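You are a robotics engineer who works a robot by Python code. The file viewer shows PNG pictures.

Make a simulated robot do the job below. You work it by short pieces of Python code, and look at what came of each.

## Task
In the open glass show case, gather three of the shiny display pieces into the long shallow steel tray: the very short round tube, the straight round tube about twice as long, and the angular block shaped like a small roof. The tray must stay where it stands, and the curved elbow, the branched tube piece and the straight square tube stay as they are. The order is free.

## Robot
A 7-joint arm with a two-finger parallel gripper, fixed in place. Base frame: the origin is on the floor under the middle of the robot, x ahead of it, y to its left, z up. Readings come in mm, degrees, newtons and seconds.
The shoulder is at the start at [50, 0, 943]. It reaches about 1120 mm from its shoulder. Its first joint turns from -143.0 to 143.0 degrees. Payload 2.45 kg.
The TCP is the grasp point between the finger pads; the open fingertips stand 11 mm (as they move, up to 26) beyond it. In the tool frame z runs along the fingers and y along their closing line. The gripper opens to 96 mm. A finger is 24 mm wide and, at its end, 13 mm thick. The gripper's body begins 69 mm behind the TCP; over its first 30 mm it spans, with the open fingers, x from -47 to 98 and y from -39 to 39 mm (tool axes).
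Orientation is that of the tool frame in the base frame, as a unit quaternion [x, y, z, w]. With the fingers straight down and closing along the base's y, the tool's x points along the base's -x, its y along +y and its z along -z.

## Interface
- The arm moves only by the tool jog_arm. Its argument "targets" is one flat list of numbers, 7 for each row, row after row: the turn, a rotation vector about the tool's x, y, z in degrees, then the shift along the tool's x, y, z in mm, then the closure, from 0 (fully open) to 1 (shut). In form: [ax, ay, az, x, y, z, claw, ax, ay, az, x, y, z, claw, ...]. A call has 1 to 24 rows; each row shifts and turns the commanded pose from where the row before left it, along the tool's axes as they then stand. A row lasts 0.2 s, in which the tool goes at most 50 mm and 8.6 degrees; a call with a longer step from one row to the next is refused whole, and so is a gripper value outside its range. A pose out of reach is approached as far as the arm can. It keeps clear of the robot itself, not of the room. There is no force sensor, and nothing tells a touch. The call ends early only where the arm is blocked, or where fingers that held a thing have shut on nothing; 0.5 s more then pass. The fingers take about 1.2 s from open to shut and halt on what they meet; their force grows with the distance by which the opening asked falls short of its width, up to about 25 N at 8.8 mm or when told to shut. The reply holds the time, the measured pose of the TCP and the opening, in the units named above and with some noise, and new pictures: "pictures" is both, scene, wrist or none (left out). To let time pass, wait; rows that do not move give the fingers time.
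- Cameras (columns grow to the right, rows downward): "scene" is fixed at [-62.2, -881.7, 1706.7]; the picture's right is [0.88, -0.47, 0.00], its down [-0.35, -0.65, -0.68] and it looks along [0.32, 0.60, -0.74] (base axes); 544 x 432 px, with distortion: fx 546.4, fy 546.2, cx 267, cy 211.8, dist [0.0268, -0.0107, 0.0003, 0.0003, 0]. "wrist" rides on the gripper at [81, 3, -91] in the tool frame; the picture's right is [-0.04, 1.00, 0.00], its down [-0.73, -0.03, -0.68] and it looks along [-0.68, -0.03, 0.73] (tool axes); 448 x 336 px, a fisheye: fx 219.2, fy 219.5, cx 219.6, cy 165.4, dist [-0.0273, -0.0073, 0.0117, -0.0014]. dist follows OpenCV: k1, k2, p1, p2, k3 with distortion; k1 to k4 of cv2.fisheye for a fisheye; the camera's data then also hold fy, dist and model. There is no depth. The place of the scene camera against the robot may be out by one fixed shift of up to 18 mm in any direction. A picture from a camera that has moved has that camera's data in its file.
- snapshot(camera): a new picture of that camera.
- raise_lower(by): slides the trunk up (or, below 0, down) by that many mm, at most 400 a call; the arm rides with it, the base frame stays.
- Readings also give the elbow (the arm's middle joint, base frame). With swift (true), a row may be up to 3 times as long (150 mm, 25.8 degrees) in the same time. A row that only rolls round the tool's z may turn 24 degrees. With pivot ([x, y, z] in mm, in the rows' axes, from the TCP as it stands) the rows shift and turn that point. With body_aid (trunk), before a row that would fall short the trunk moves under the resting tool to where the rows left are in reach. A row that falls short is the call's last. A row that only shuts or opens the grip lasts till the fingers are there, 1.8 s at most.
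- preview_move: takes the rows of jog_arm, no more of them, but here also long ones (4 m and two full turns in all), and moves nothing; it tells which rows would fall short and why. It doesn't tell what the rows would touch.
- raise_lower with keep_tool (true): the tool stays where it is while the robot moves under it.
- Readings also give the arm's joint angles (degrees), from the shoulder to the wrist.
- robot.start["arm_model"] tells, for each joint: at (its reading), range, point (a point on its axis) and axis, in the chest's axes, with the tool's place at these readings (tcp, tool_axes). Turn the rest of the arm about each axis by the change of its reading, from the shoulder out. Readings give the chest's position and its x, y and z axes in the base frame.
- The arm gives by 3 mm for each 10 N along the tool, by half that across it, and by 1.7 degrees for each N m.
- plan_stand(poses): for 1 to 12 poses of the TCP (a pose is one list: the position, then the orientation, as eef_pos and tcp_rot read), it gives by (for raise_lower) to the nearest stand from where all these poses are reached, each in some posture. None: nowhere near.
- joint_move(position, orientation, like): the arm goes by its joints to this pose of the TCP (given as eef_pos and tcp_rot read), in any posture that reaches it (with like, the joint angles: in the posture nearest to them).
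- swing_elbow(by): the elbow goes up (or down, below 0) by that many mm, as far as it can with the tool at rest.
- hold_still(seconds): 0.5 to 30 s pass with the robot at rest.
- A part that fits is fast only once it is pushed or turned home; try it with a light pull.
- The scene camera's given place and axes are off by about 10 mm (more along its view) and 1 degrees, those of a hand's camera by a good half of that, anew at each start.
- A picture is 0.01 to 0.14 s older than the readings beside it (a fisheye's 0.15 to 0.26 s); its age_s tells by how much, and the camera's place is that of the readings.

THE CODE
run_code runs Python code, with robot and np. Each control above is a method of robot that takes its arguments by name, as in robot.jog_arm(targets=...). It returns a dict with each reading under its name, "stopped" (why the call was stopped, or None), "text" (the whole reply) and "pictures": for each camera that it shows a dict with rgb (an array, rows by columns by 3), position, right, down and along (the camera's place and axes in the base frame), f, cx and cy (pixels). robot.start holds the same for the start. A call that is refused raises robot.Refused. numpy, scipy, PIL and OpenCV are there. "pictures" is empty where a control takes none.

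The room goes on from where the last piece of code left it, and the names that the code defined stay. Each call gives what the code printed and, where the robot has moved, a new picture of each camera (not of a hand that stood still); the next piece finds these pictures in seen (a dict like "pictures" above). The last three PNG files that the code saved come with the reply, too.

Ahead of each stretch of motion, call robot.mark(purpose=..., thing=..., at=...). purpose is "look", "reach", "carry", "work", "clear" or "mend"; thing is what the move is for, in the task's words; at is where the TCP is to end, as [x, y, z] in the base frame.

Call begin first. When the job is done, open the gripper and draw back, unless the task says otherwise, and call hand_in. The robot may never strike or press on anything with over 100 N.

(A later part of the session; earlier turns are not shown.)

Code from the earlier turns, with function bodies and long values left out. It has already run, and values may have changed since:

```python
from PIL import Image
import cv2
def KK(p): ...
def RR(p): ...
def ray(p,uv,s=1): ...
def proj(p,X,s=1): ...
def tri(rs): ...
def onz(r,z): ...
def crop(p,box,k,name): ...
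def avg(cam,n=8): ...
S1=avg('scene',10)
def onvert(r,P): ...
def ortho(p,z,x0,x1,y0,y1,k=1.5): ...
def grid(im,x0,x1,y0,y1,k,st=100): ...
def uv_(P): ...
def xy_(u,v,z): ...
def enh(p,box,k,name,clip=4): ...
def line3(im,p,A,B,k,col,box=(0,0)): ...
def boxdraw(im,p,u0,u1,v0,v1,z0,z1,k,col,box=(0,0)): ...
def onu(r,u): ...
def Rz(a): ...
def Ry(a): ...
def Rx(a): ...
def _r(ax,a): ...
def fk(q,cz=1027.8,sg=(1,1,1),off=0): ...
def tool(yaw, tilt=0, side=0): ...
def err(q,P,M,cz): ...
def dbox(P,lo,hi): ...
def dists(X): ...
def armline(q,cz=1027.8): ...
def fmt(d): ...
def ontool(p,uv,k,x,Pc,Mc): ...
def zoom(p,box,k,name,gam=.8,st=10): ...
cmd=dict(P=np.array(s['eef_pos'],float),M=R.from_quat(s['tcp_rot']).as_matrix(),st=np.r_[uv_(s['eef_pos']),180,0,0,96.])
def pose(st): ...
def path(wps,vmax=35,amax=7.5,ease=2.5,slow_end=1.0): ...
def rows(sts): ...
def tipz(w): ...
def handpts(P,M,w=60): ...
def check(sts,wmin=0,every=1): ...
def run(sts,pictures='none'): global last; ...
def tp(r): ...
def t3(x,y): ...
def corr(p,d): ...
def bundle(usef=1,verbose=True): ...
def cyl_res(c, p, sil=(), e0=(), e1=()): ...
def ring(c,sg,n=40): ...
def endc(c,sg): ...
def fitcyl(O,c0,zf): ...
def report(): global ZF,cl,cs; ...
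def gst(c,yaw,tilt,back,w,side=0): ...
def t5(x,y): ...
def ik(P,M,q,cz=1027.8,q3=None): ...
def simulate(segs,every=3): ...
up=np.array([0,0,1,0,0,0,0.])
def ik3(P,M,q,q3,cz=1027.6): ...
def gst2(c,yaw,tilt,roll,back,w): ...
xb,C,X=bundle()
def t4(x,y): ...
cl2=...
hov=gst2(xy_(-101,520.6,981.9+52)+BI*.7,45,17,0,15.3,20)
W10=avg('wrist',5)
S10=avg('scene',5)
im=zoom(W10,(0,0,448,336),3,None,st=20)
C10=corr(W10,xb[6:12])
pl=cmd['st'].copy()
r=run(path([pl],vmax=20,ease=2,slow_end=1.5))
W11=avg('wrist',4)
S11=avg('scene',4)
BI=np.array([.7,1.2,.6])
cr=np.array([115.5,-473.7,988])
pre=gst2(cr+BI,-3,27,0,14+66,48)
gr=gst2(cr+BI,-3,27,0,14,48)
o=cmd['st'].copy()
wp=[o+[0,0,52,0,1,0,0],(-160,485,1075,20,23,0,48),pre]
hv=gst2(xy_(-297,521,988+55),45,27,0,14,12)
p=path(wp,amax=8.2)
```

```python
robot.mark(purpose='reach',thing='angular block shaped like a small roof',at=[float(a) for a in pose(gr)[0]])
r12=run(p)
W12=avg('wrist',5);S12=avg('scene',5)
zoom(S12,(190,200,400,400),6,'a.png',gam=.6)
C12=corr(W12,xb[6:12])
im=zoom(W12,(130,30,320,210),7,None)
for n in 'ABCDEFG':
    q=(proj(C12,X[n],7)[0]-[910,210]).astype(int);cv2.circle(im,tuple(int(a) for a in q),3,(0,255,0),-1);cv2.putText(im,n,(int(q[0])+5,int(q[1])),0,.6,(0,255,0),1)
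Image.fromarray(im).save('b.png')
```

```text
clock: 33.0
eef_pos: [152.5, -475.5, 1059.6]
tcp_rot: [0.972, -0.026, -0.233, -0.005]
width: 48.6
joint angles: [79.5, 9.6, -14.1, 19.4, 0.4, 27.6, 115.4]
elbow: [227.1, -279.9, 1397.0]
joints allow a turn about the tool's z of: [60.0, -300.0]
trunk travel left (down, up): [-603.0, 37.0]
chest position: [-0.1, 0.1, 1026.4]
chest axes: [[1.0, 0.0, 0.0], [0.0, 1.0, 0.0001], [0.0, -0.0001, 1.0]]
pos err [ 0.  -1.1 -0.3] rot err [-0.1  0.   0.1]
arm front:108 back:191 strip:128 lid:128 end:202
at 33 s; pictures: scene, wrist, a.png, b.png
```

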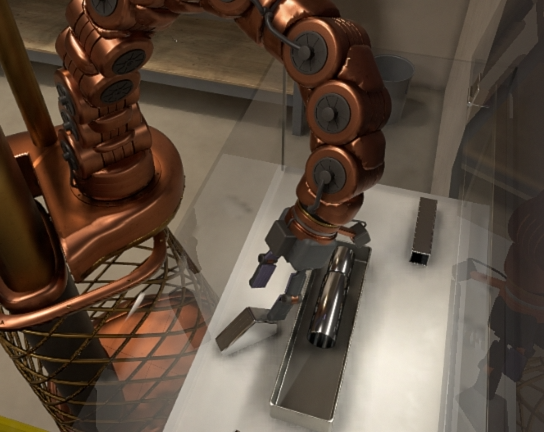

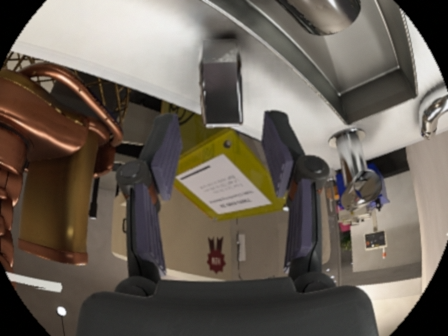

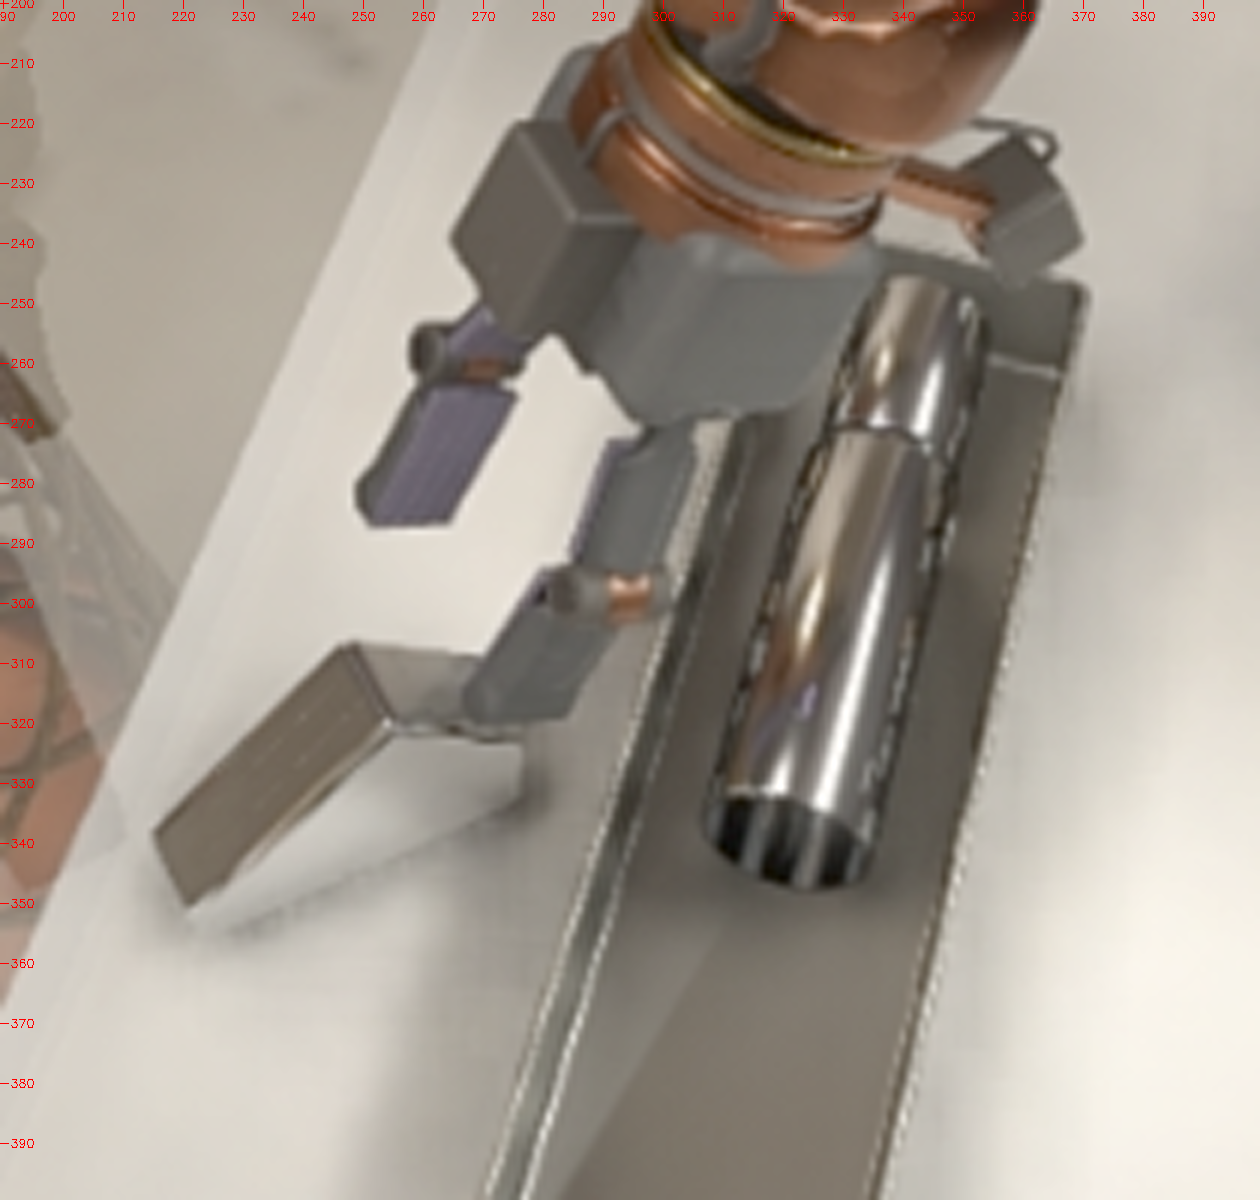

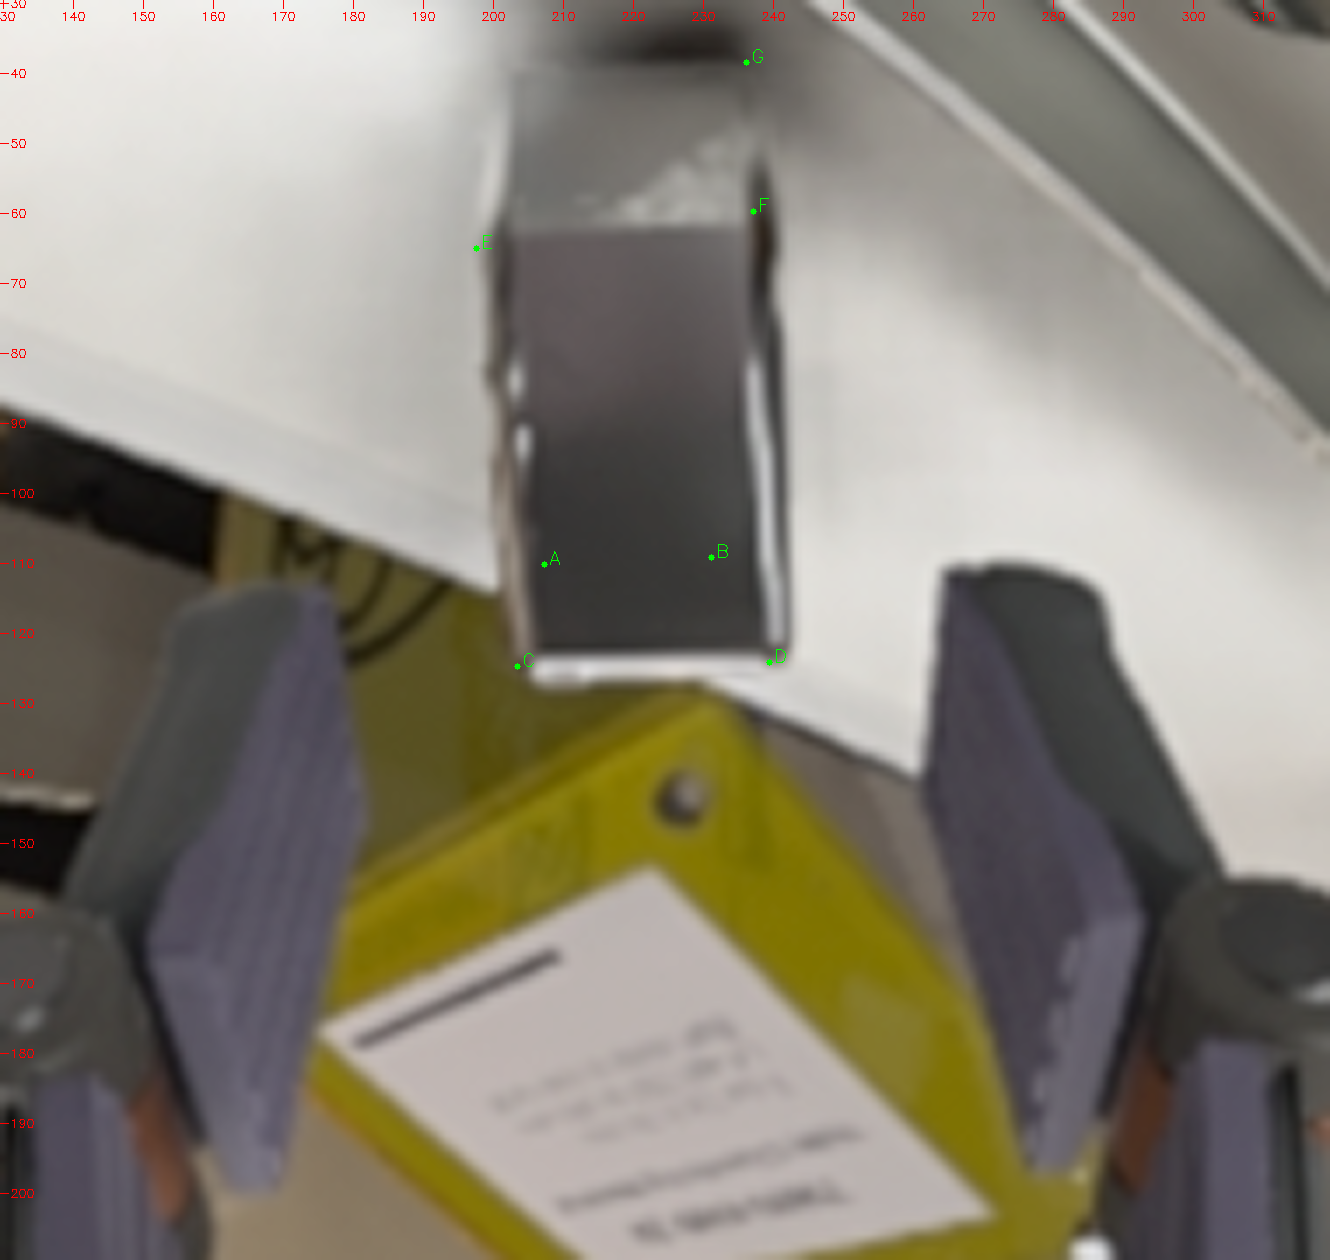

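```python
cr=np.array([116,-474.8,989])
gr=gst2(cr+BI,-3,27,0,14,44)
p=path([gr],vmax=20,ease=2);check(p,every=2)
gc=gr.copy();gc[6]=12.5
r13=run(np.vstack([p,gc]))
W13=avg('wrist',5);S13=avg('scene',5)
zoom(S13,(190,230,400,432),6,'a.png',gam=.6);zoom(W13,(0,0,448,336),3,'b.png',st=20)
```

```text
0 [-229  442 1056   -3   27    0   48] [ 80  10 -14  20   0  27 115] e0 hand front 33 arm front 107
2 [-238  433 1031   -3   27    0   46] [ 80  10 -14  21   0  26 115] e0 hand front 24 arm front 98
4 [-247  423 1006   -3   27    0   44] [ 80  10 -14  22   0  24 115] e0 hand front 15 arm front 89
5 [-248  422 1002   -3   27    0   44] [ 81  10 -14  22   0  23 115] e0 hand front 14 arm front 88
every row is in reach
clock: 36.2
eef_pos: [123.6, -475.3, 1001.1]
tcp_rot: [0.972, -0.026, -0.233, -0.005]
width: 30.0
joint angles: [80.3, 10.3, -14.3, 22.0, 0.2, 23.5, 115.6]
elbow: [221.9, -295.0, 1370.5]
joints allow a turn about the tool's z of: [70.0, -310.0]
trunk travel left (down, up): [-603.0, 37.0]
chest position: [-0.1, 0.1, 1026.4]
chest axes: [[1.0, 0.0, 0.0], [0.0, 1.0, 0.0001], [0.0, -0.0001, 1.0]]
pos err [ 0.6 -1.4 -1. ] rot err [-0.1  0.   0.1]
arm front:87 back:211 strip:150 lid:151 end:196
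at 36 s; pictures: scene, wrist, a.png, b.png
```

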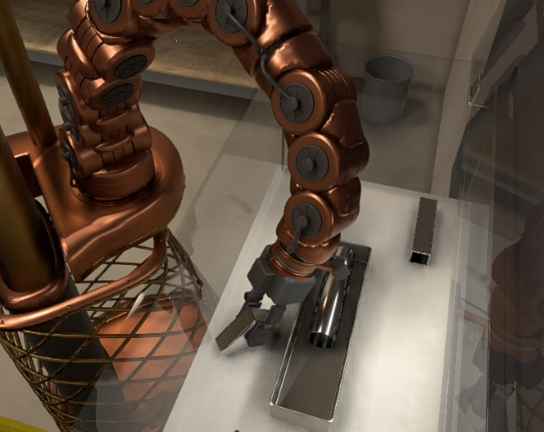

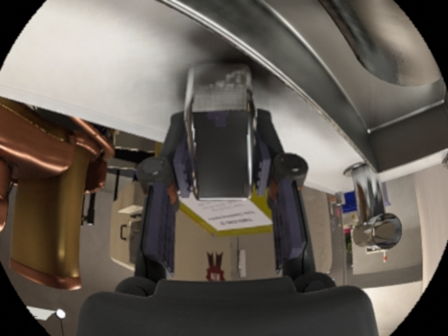

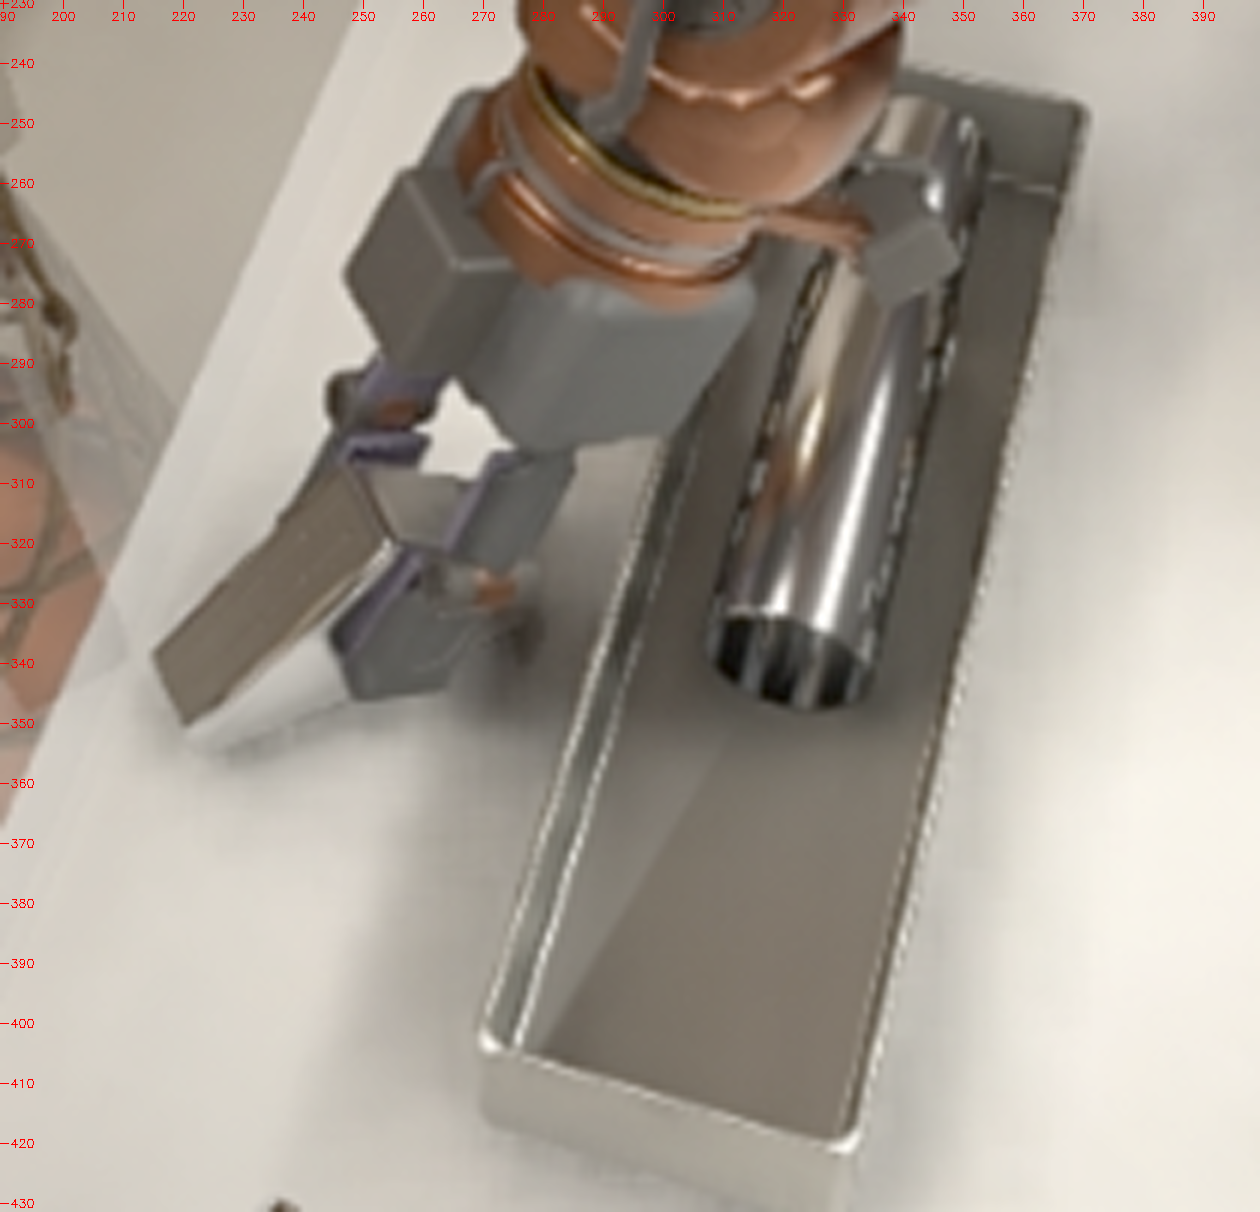

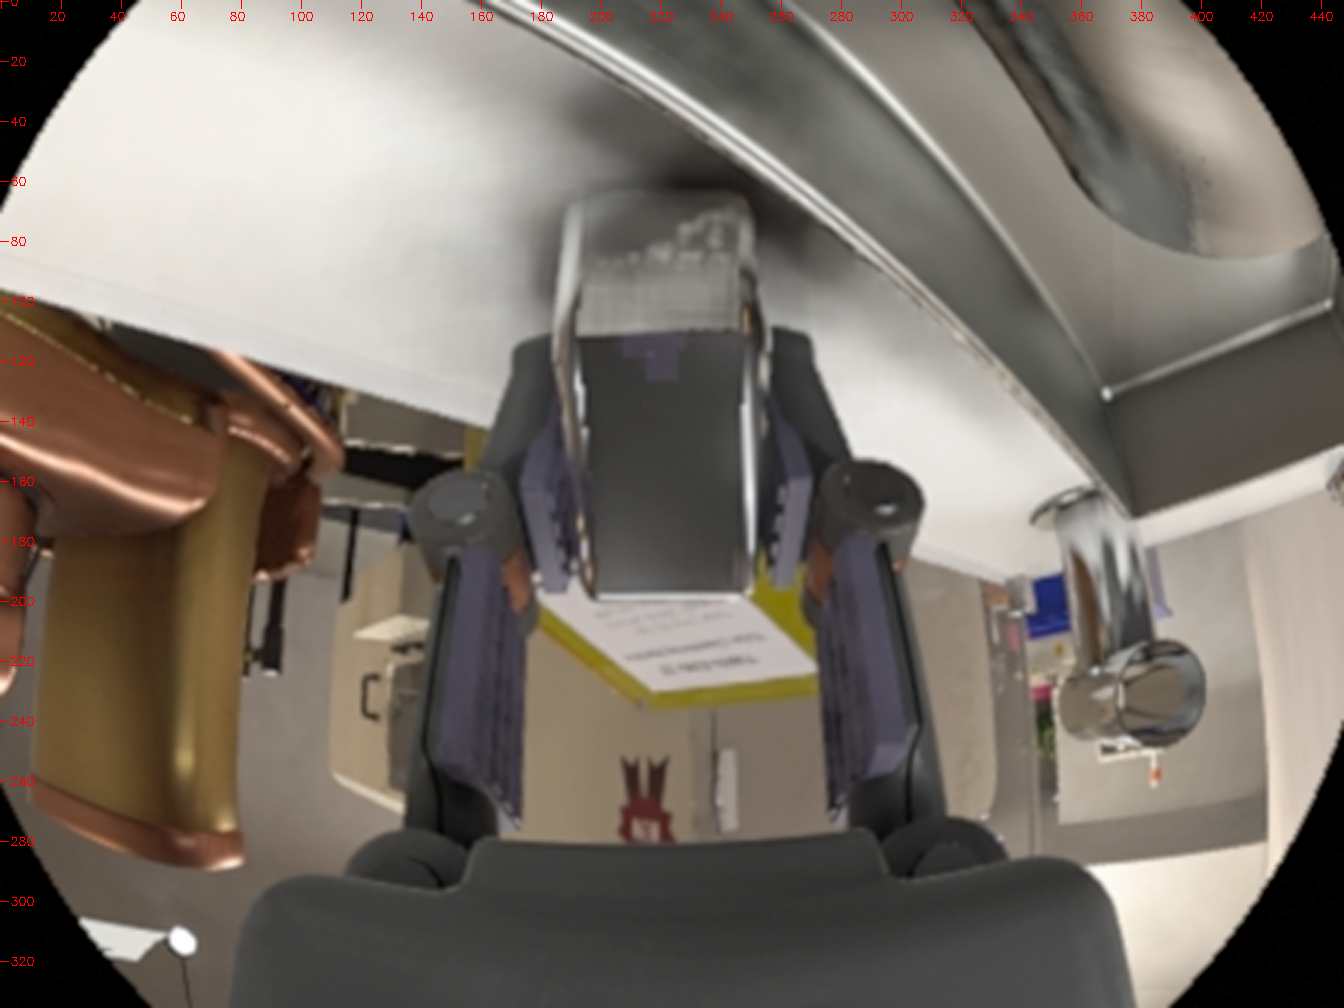

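```python
o=cmd['st'].copy()
hv=np.array([-287.7,520.3,1054,45,27,0,12.5])
p=path([o+[4,14,50,2,0,0,0],(-263,478,1063,23,27,0,12.5),hv],amax=8.2);check(p,every=2)
robot.mark(purpose='carry',thing='angular block shaped like a small roof',at=[float(a) for a in xy_(hv[0],hv[1],1006)])
r14=run(p)
W14=avg('wrist',5);S14=avg('scene',5)
im=zoom(S14,(220,230,400,432),6,None,gam=.6)
(P0_,M0_),(P1_,M1_)=tp(r13),tp(r14)
for n in 'ABCDEFG':
    Y=P1_+M1_@M0_.T@(X[n]-P0_);print(n,uv_(Y))
    q=(proj(C['S'],Y,6)[0]-[1320,1380]).astype(int);cv2.circle(im,tuple(int(a) for a in q),3,(0,255,0),-1)
Image.fromarray(im).save('a.png')
im=zoom(W14,(0,0,448,336),3,None,st=20);C14=corr(W14,xb[6:12])
cv2.polylines(im,[proj(C14,ring(cl2,-1),3).round().astype(np.int32)],True,(0,255,0),1)
boxdraw(im,C14,-363,-200,479,562.8,963,1003,3,(0,255,0))
Image.fromarray(im).save('b.png')
```

```text
0 [-247  424 1010   -3   27    0   12] [ 80  10 -14  22   0  24 115] e0 hand front 22 arm front 89
2 [-245  441 1055    0   27    0   12] [ 80  10 -14  20  -1  26 112] e0 hand front 38 arm front 104
4 [-257  466 1062   16   27    0   12] [ 78   9 -13  20  -5  24  99] e0 hand front 59 arm front 120
6 [-271  493 1062   31   27    0   12] [ 77   9 -11  21  -8  21  87] e0 hand front 85 arm strip 126
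8 [-285  517 1055   43   27    0   12] [ 77  10 -10  21 -10  19  76] e0 hand strip 98 arm strip 122
9 [-288  520 1054   45   27    0   12] [ 77  10  -9  21 -11  19  75] e0 hand strip 96 arm front 121
every row is in reach
clock: 38.7
eef_pos: [164.1, -571.7, 1053.2]
tcp_rot: [0.898, 0.371, -0.217, 0.089]
width: 30.0
joint angles: [75.9, 9.9, -8.9, 21.0, -12.0, 18.6, 75.6]
elbow: [202.9, -292.3, 1394.8]
joints allow a turn about the tool's z of: [110.0, -260.0]
trunk travel left (down, up): [-603.0, 37.0]
chest position: [-0.1, -0.1, 1026.3]
chest axes: [[1.0, 0.0, 0.0], [0.0, 1.0, 0.0003], [0.0, -0.0003, 1.0]]
pos err [-0.4 -0.4 -0.8] rot err [ 0.1 -0.1  0.1]
arm front:121 back:185 strip:122 lid:123 end:223
A [-346.3  506.2 1024. ]
B [-346.   530.8 1023.7]
C [-291.5  507.7 1074.3]
D [-292.7  532.9 1073.9]
E [-259.1  506.1 1047.8]
F [-258.1  531.6 1044.7]
G [-259.6  532.9 1018.4]
at 39 s; pictures: scene, wrist, a.png, b.png
```

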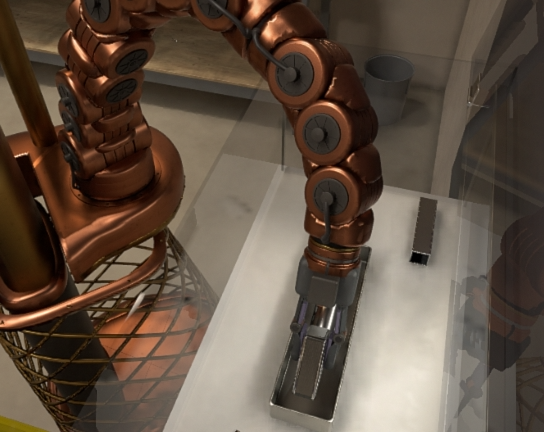

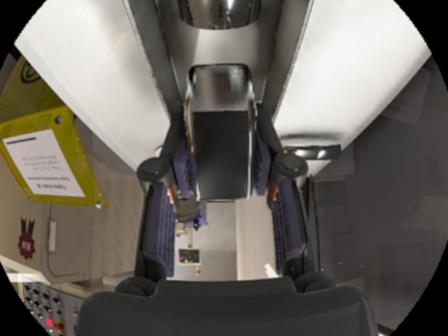

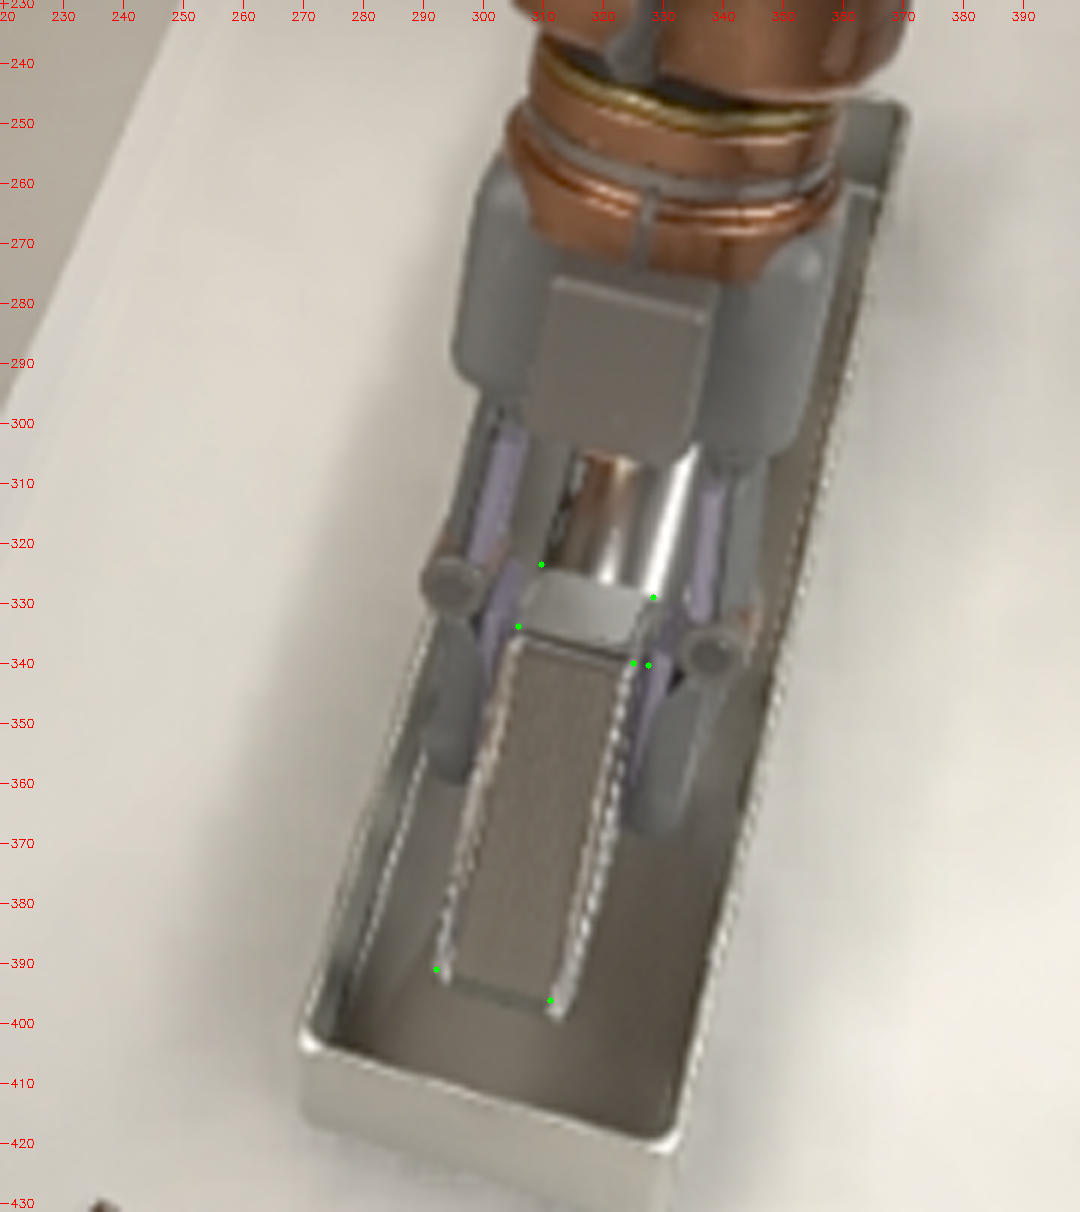

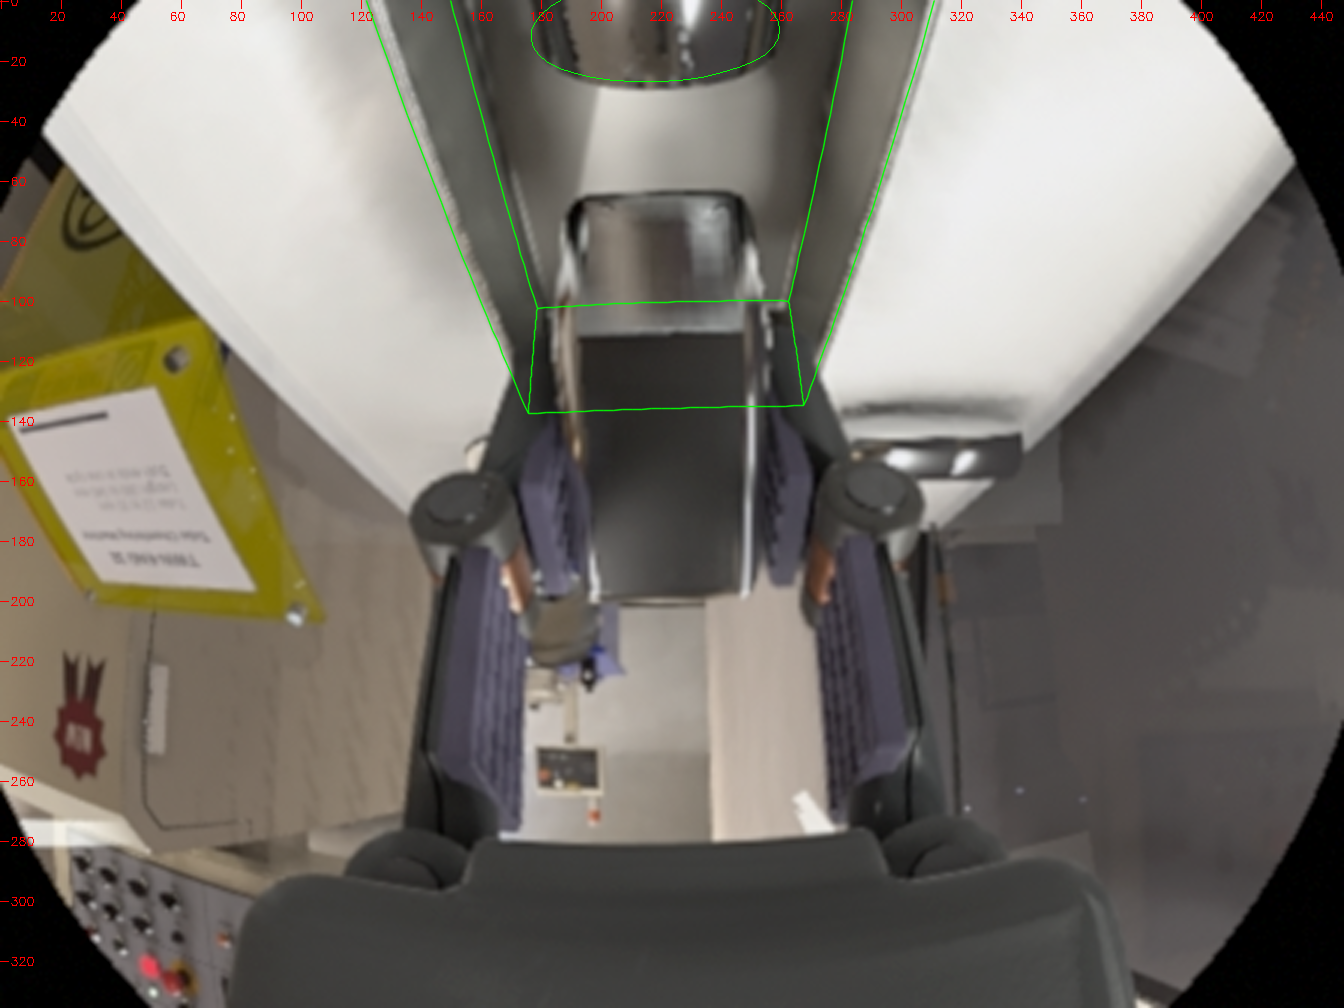

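```python
pl=cmd['st'].copy();pl[0]+=.5;pl[1]+=.5;pl[2]=1006.0
r=run(path([pl],vmax=20,ease=2,slow_end=1.5))
if (not r['stopped']) and np.linalg.norm(np.array(r['eef_pos'])-cmd['P'])<3:
    robot.mark(purpose='clear',thing='angular block shaped like a small roof',at=[float(a) for a in xy_(-260,500,1310)])
    o=pl.copy();o[6]=42
    r15=run([o])
W15=avg('wrist',4);S15=avg('scene',4)
zoom(S15,(220,230,400,432),6,'a.png',gam=.6);zoom(W15,(0,0,448,336),3,'b.png',st=20)
o=cmd['st'].copy()
p=path([o+[6,0,60,0,0,0,0],(-268,515,1190,45,14,4,55),(-260,505,1310,45,6,14,60)],vmax=42)
check(p)
```

```text
clock: 40.2
eef_pos: [164.3, -571.9, 1004.8]
tcp_rot: [0.898, 0.371, -0.218, 0.09]
width: 30.0
joint angles: [76.3, 10.8, -10.3, 22.2, -11.3, 16.1, 78.5]
elbow: [215.5, -305.7, 1370.7]
joints allow a turn about the tool's z of: [110.0, -270.0]
trunk travel left (down, up): [-603.0, 37.0]
chest position: [-0.1, -0.0, 1026.4]
chest axes: [[1.0, 0.0, 0.0], [0.0, 1.0, 0.0002], [0.0, -0.0002, 1.0]]
pos err [-0.9 -0.6 -1.2] rot err [ 0.1 -0.3  0.1]
arm front:96 back:184 strip:129 lid:134 end:207
clock: 41.0
eef_pos: [164.1, -572.2, 1004.6]
tcp_rot: [0.898, 0.371, -0.218, 0.09]
width: 41.6
joint angles: [76.4, 10.9, -10.3, 22.2, -11.4, 16.1, 78.5]
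elbow: [215.2, -307.7, 1368.4]
joints allow a turn about the tool's z of: [110.0, -270.0]
trunk travel left (down, up): [-603.0, 37.0]
chest position: [-0.1, 0.1, 1026.4]
chest axes: [[1.0, 0.0, 0.0], [0.0, 1.0, 0.0001], [0.0, -0.0001, 1.0]]
pos err [-1.1 -0.9 -1.4] rot err [ 0.1 -0.3  0.1]
arm front:95 back:185 strip:130 lid:134 end:207
0 [-286  521 1015   45   27    0   42] [ 76  11 -10  22 -11  17  78] e0 hand front 114 arm front 101
1 [-284  521 1040   45   27    0   42] [ 76  10  -9  21 -11  18  76] e0 hand strip 103 arm front 114
2 [-280  521 1078   45   27    0   42] [ 75   9  -9  20 -11  20  74] e0 hand strip 85 arm strip 121
3 [-275  519 1118   45   23    1   46] [ 75   9  -6  18 -11  24  70] e0 hand strip 82 arm strip 120
4 [-271  517 1158   45   18    3   52] [ 74  10  -4  15 -10  29  66] e0 hand strip 81 arm strip 120
5 [-267  515 1198   45   13    4   55] [ 74  11  -3  11 -10  34  62] e0 hand strip 83 arm strip 125
6 [-264  512 1238   45   10    7   58] [ 66  13   2   7 -17  39  59] e9 hand strip 81 arm lid 130
7 [-262  508 1276   45    8   10   59] [ 66  13   2   7 -17  39  59] e62 hand strip 87 arm lid 131
8 [-260  506 1301   45    6   13   60] [ 74  12  -2   8 -10  39  59] e72 hand lid 93 arm lid 151
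9 [-260  505 1310   45    6   14   60] [ 74  11  -2   8 -10  39  58] e82 hand lid 95 arm front 154
would fall short: row 8, 9, 10 (row 8: joint 6 at its end (1 is at the shoulder); short by 39.0 mm and 4.0 degrees; no clear posture reaches the last pose from here; it does with the tool turned by [-21.0, -21.0, 3.0] degrees about the base axes; with body_aid the robot looks for a place from which the rows are in reach)
at 41 s; pictures: scene, wrist, a.png, b.png
```

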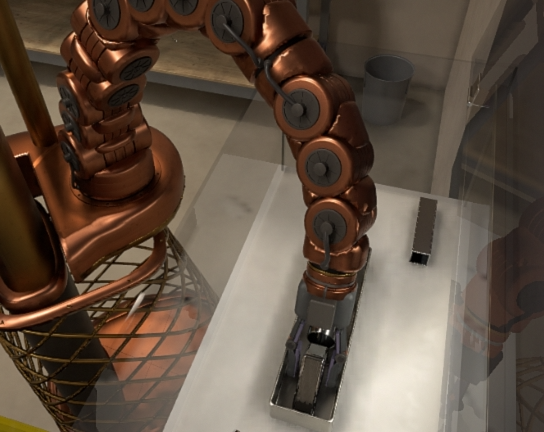

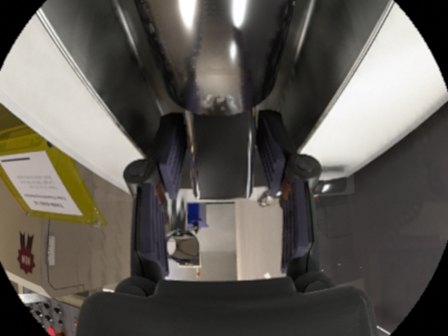

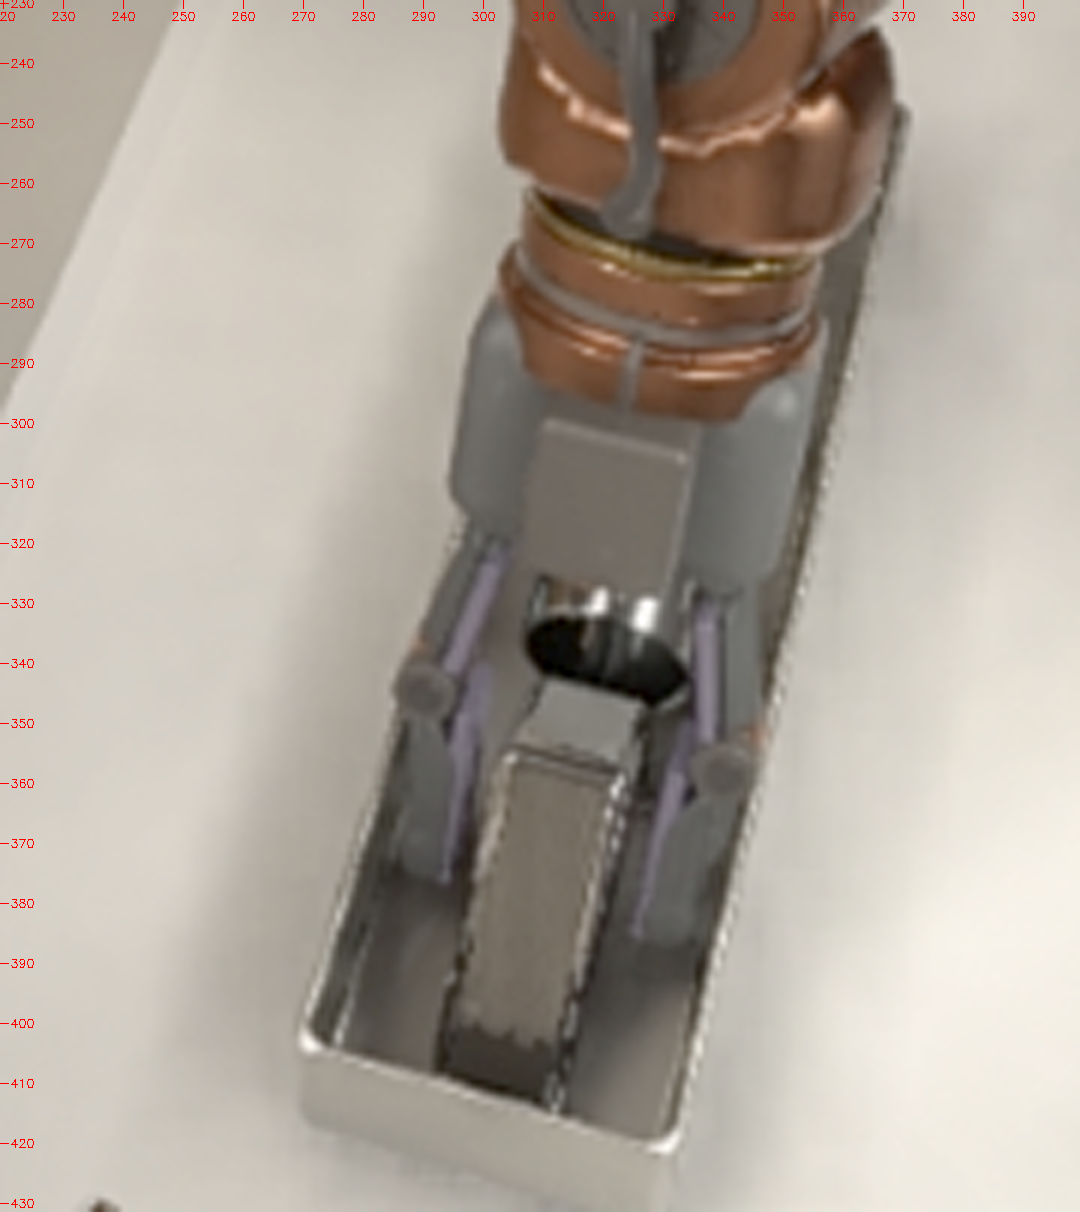

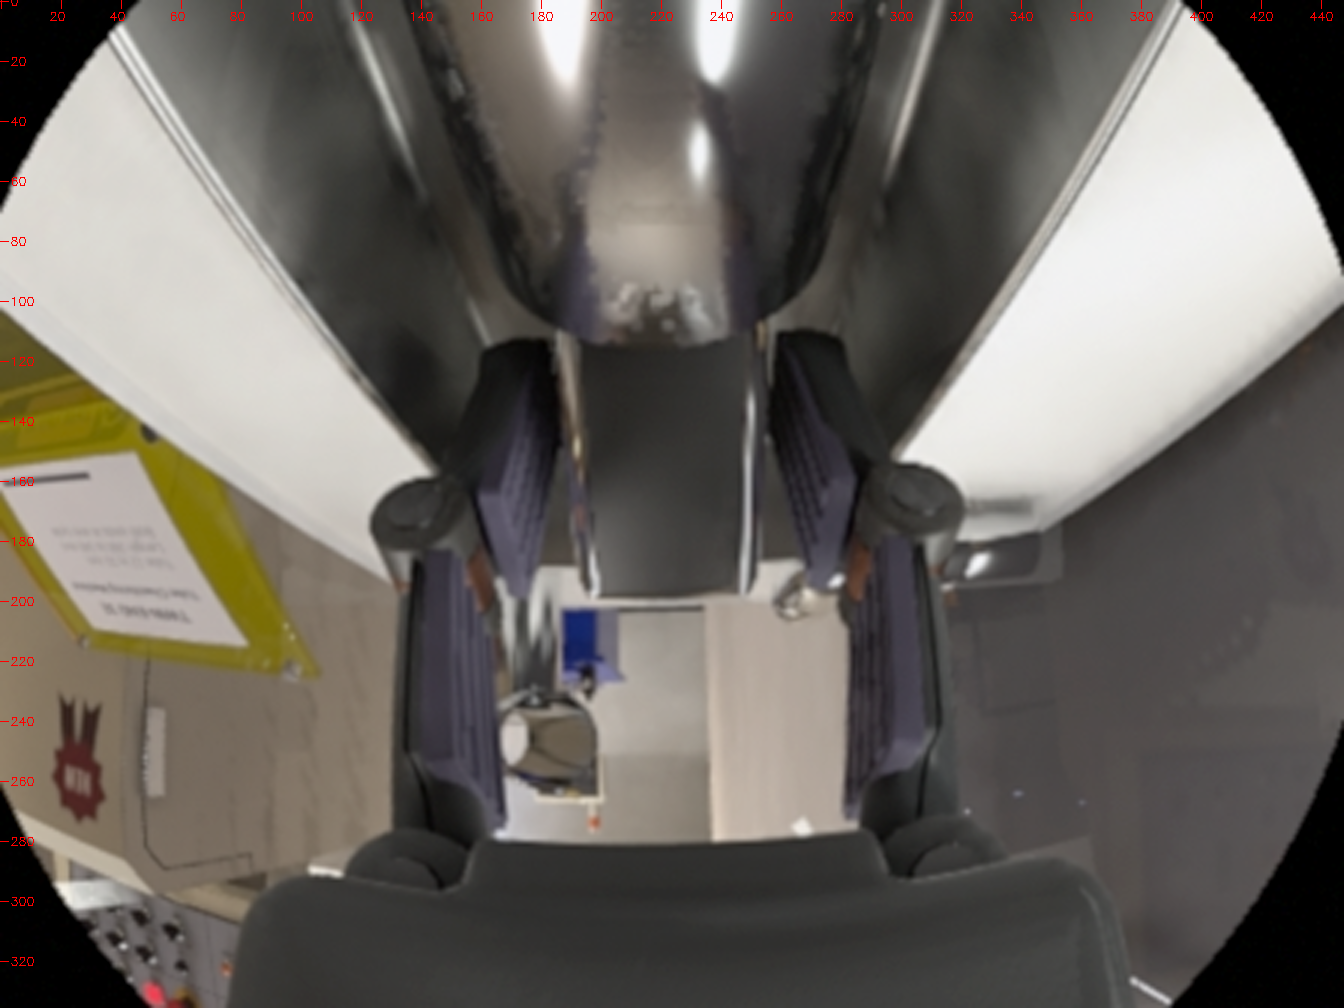

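```python
p=path([o+[8,0,60,0,0,0,0],(-260,520,1190,45,24,-5,75),(-243,515,1305,45,22,-13,96)],vmax=42)
check(p)
if robot.preview_move(targets=rows(p))['text'].startswith('every'):
    robot.mark(purpose='clear',thing='angular block shaped like a small roof',at=[float(a) for a in xy_(-243,515,1305)])
    r16=run(p)
    W16=avg('wrist',4);S16=avg('scene',6)
    a=zoom(S1,(200,180,470,432),3,None,gam=.7,st=20);b=zoom(S16,(200,180,470,432),3,None,gam=.7,st=20)
    Image.fromarray(np.hstack([a,b])).save('a.png');zoom(W16,(0,0,448,336),3,'b.png',st=20)
```

```text
0 [-286  521 1015   45   27    0   42] [ 76  11 -10  22 -11  17  78] e0 hand front 114 arm front 101
1 [-283  521 1039   45   27    0   42] [ 76  10  -9  21 -11  18  76] e0 hand strip 103 arm front 114
2 [-278  521 1077   45   27    0   43] [ 75   9  -9  20 -11  20  75] e0 hand strip 86 arm strip 121
3 [-272  521 1116   45   26   -1   51] [ 74   9  -8  19 -11  22  72] e0 hand strip 85 arm strip 124
4 [-265  520 1156   45   25   -3   65] [ 74   8  -6  18 -11  23  69] e0 hand strip 86 arm strip 127
5 [-259  520 1195   45   24   -5   76] [ 73   7  -5  17 -10  25  67] e0 hand strip 69 arm strip 134
6 [-253  519 1234   45   23   -8   84] [ 73   7  -4  16 -10  27  65] e0 hand strip 67 arm lid 147
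7 [-248  517 1272   45   23  -10   91] [72  6 -3 15 -9 28 63] e0 hand strip 65 arm lid 160
8 [-244  516 1296   45   22  -12   95] [72  6 -3 14 -9 29 62] e0 hand lid 71 arm lid 168
9 [-243  515 1305   45   22  -13   96] [72  6 -3 13 -9 29 62] e0 hand lid 73 arm lid 172
every row is in reach
clock: 43.5
eef_pos: [191.0, -537.6, 1305.5]
tcp_rot: [0.893, 0.392, -0.132, 0.174]
width: 96.0
joint angles: [70.4, 6.1, -1.6, 13.3, -10.9, 29.2, 62.2]
elbow: [142.1, -213.0, 1509.9]
joints allow a turn about the tool's z of: [110.0, -240.0]
trunk travel left (down, up): [-603.0, 37.0]
chest position: [-0.1, 0.1, 1026.3]
chest axes: [[1.0, 0.0, 0.0], [0.0, 1.0, 0.0001], [0.0, -0.0001, 1.0]]
pos err [-1.3 -1.6  0.5] rot err [0.1 0.1 0.1]
arm front:187 back:253 strip:200 lid:170 end:293
at 44 s; pictures: scene, wrist, a.png, b.png
```

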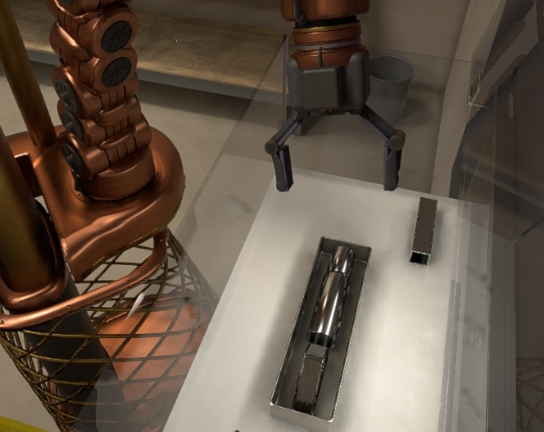

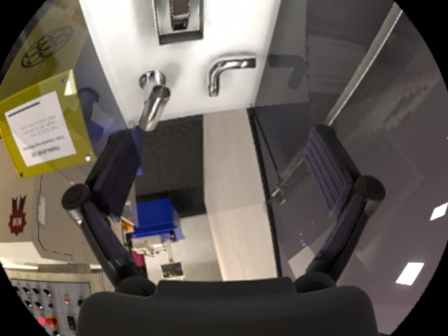

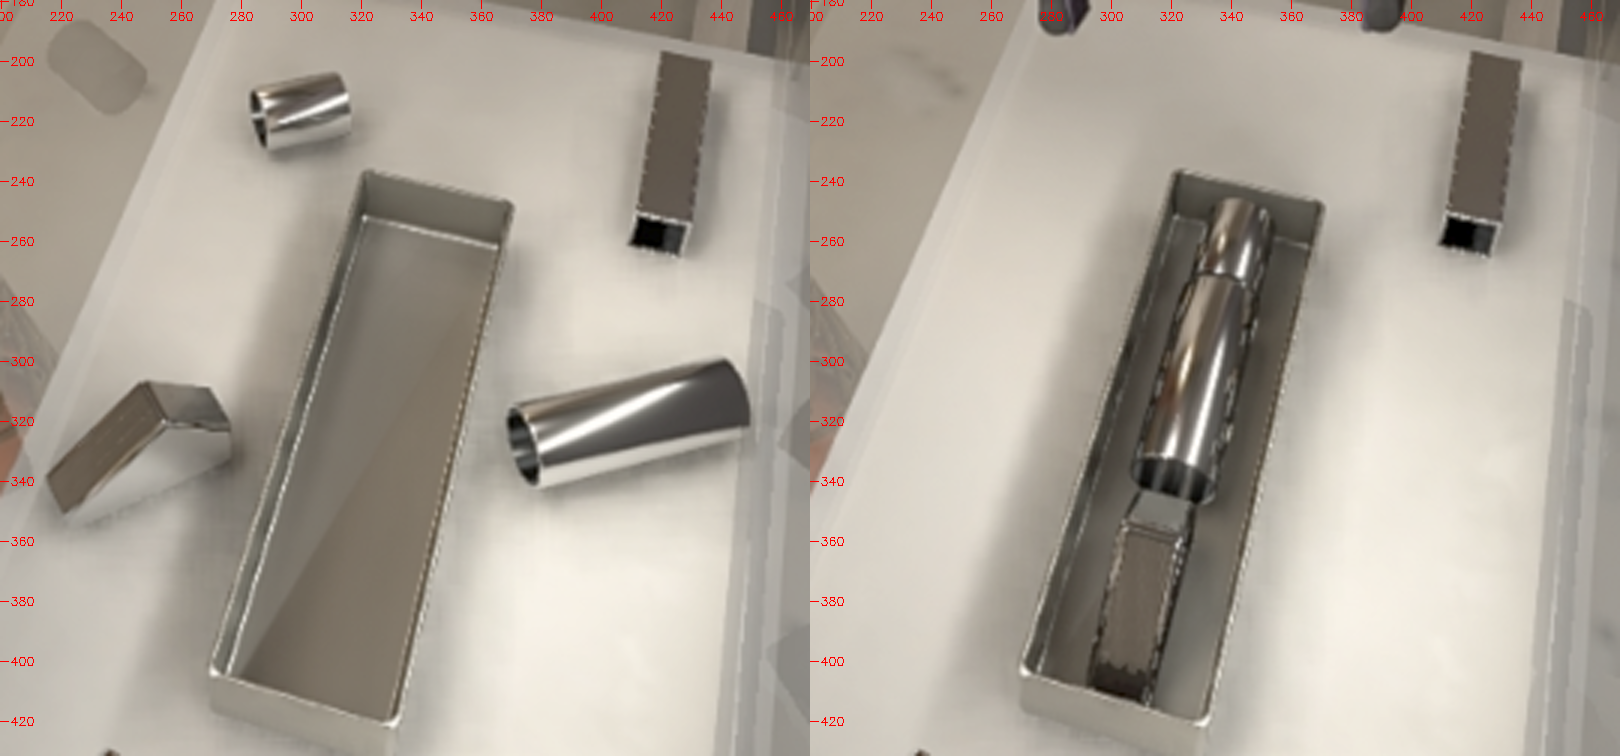

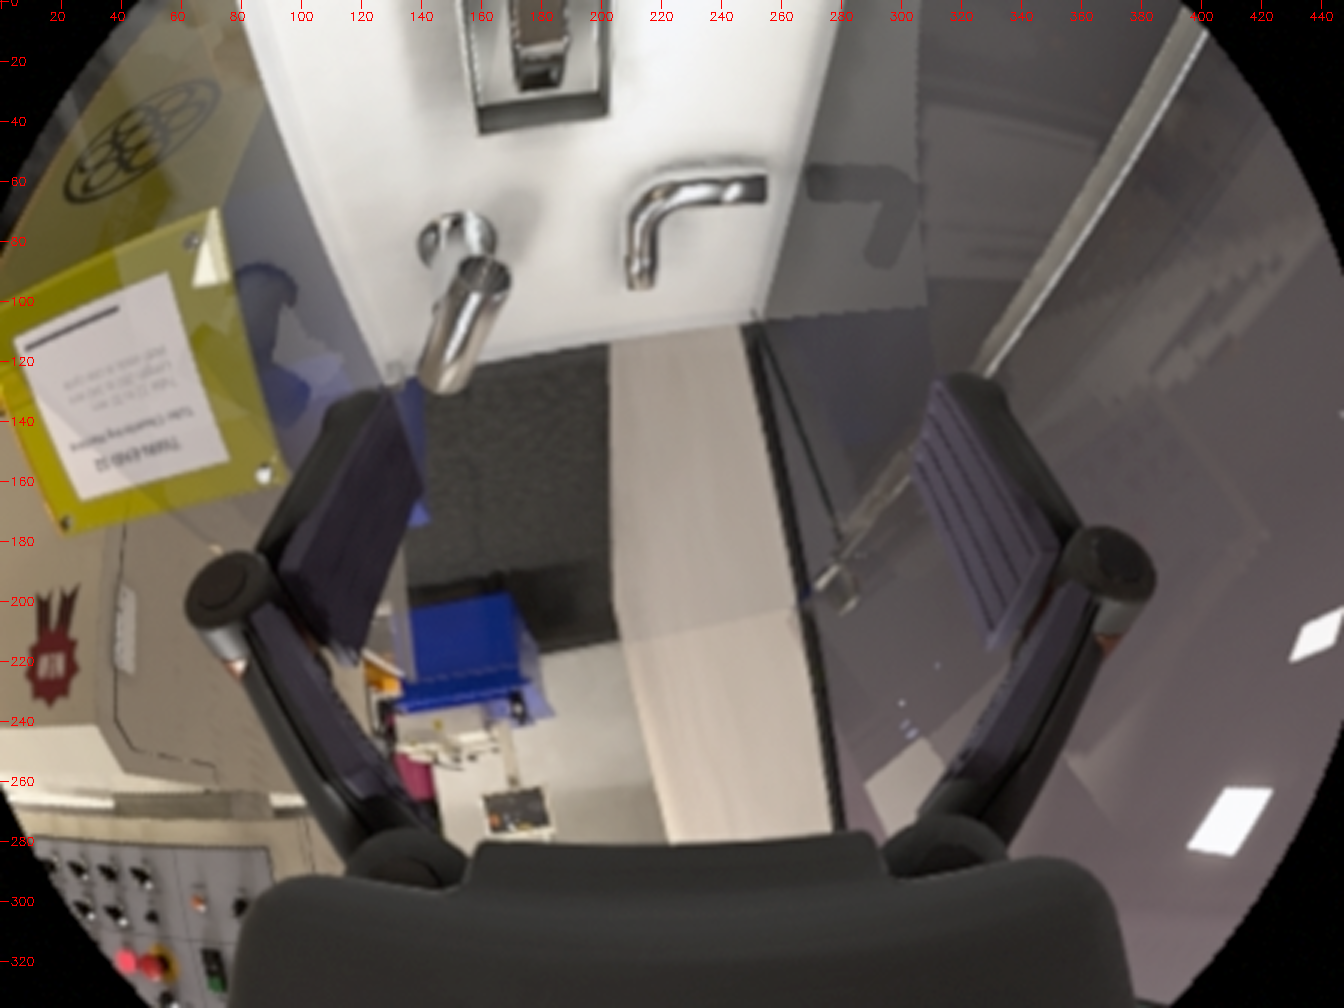

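Request:
hand_in()

```text
Handed in.
```

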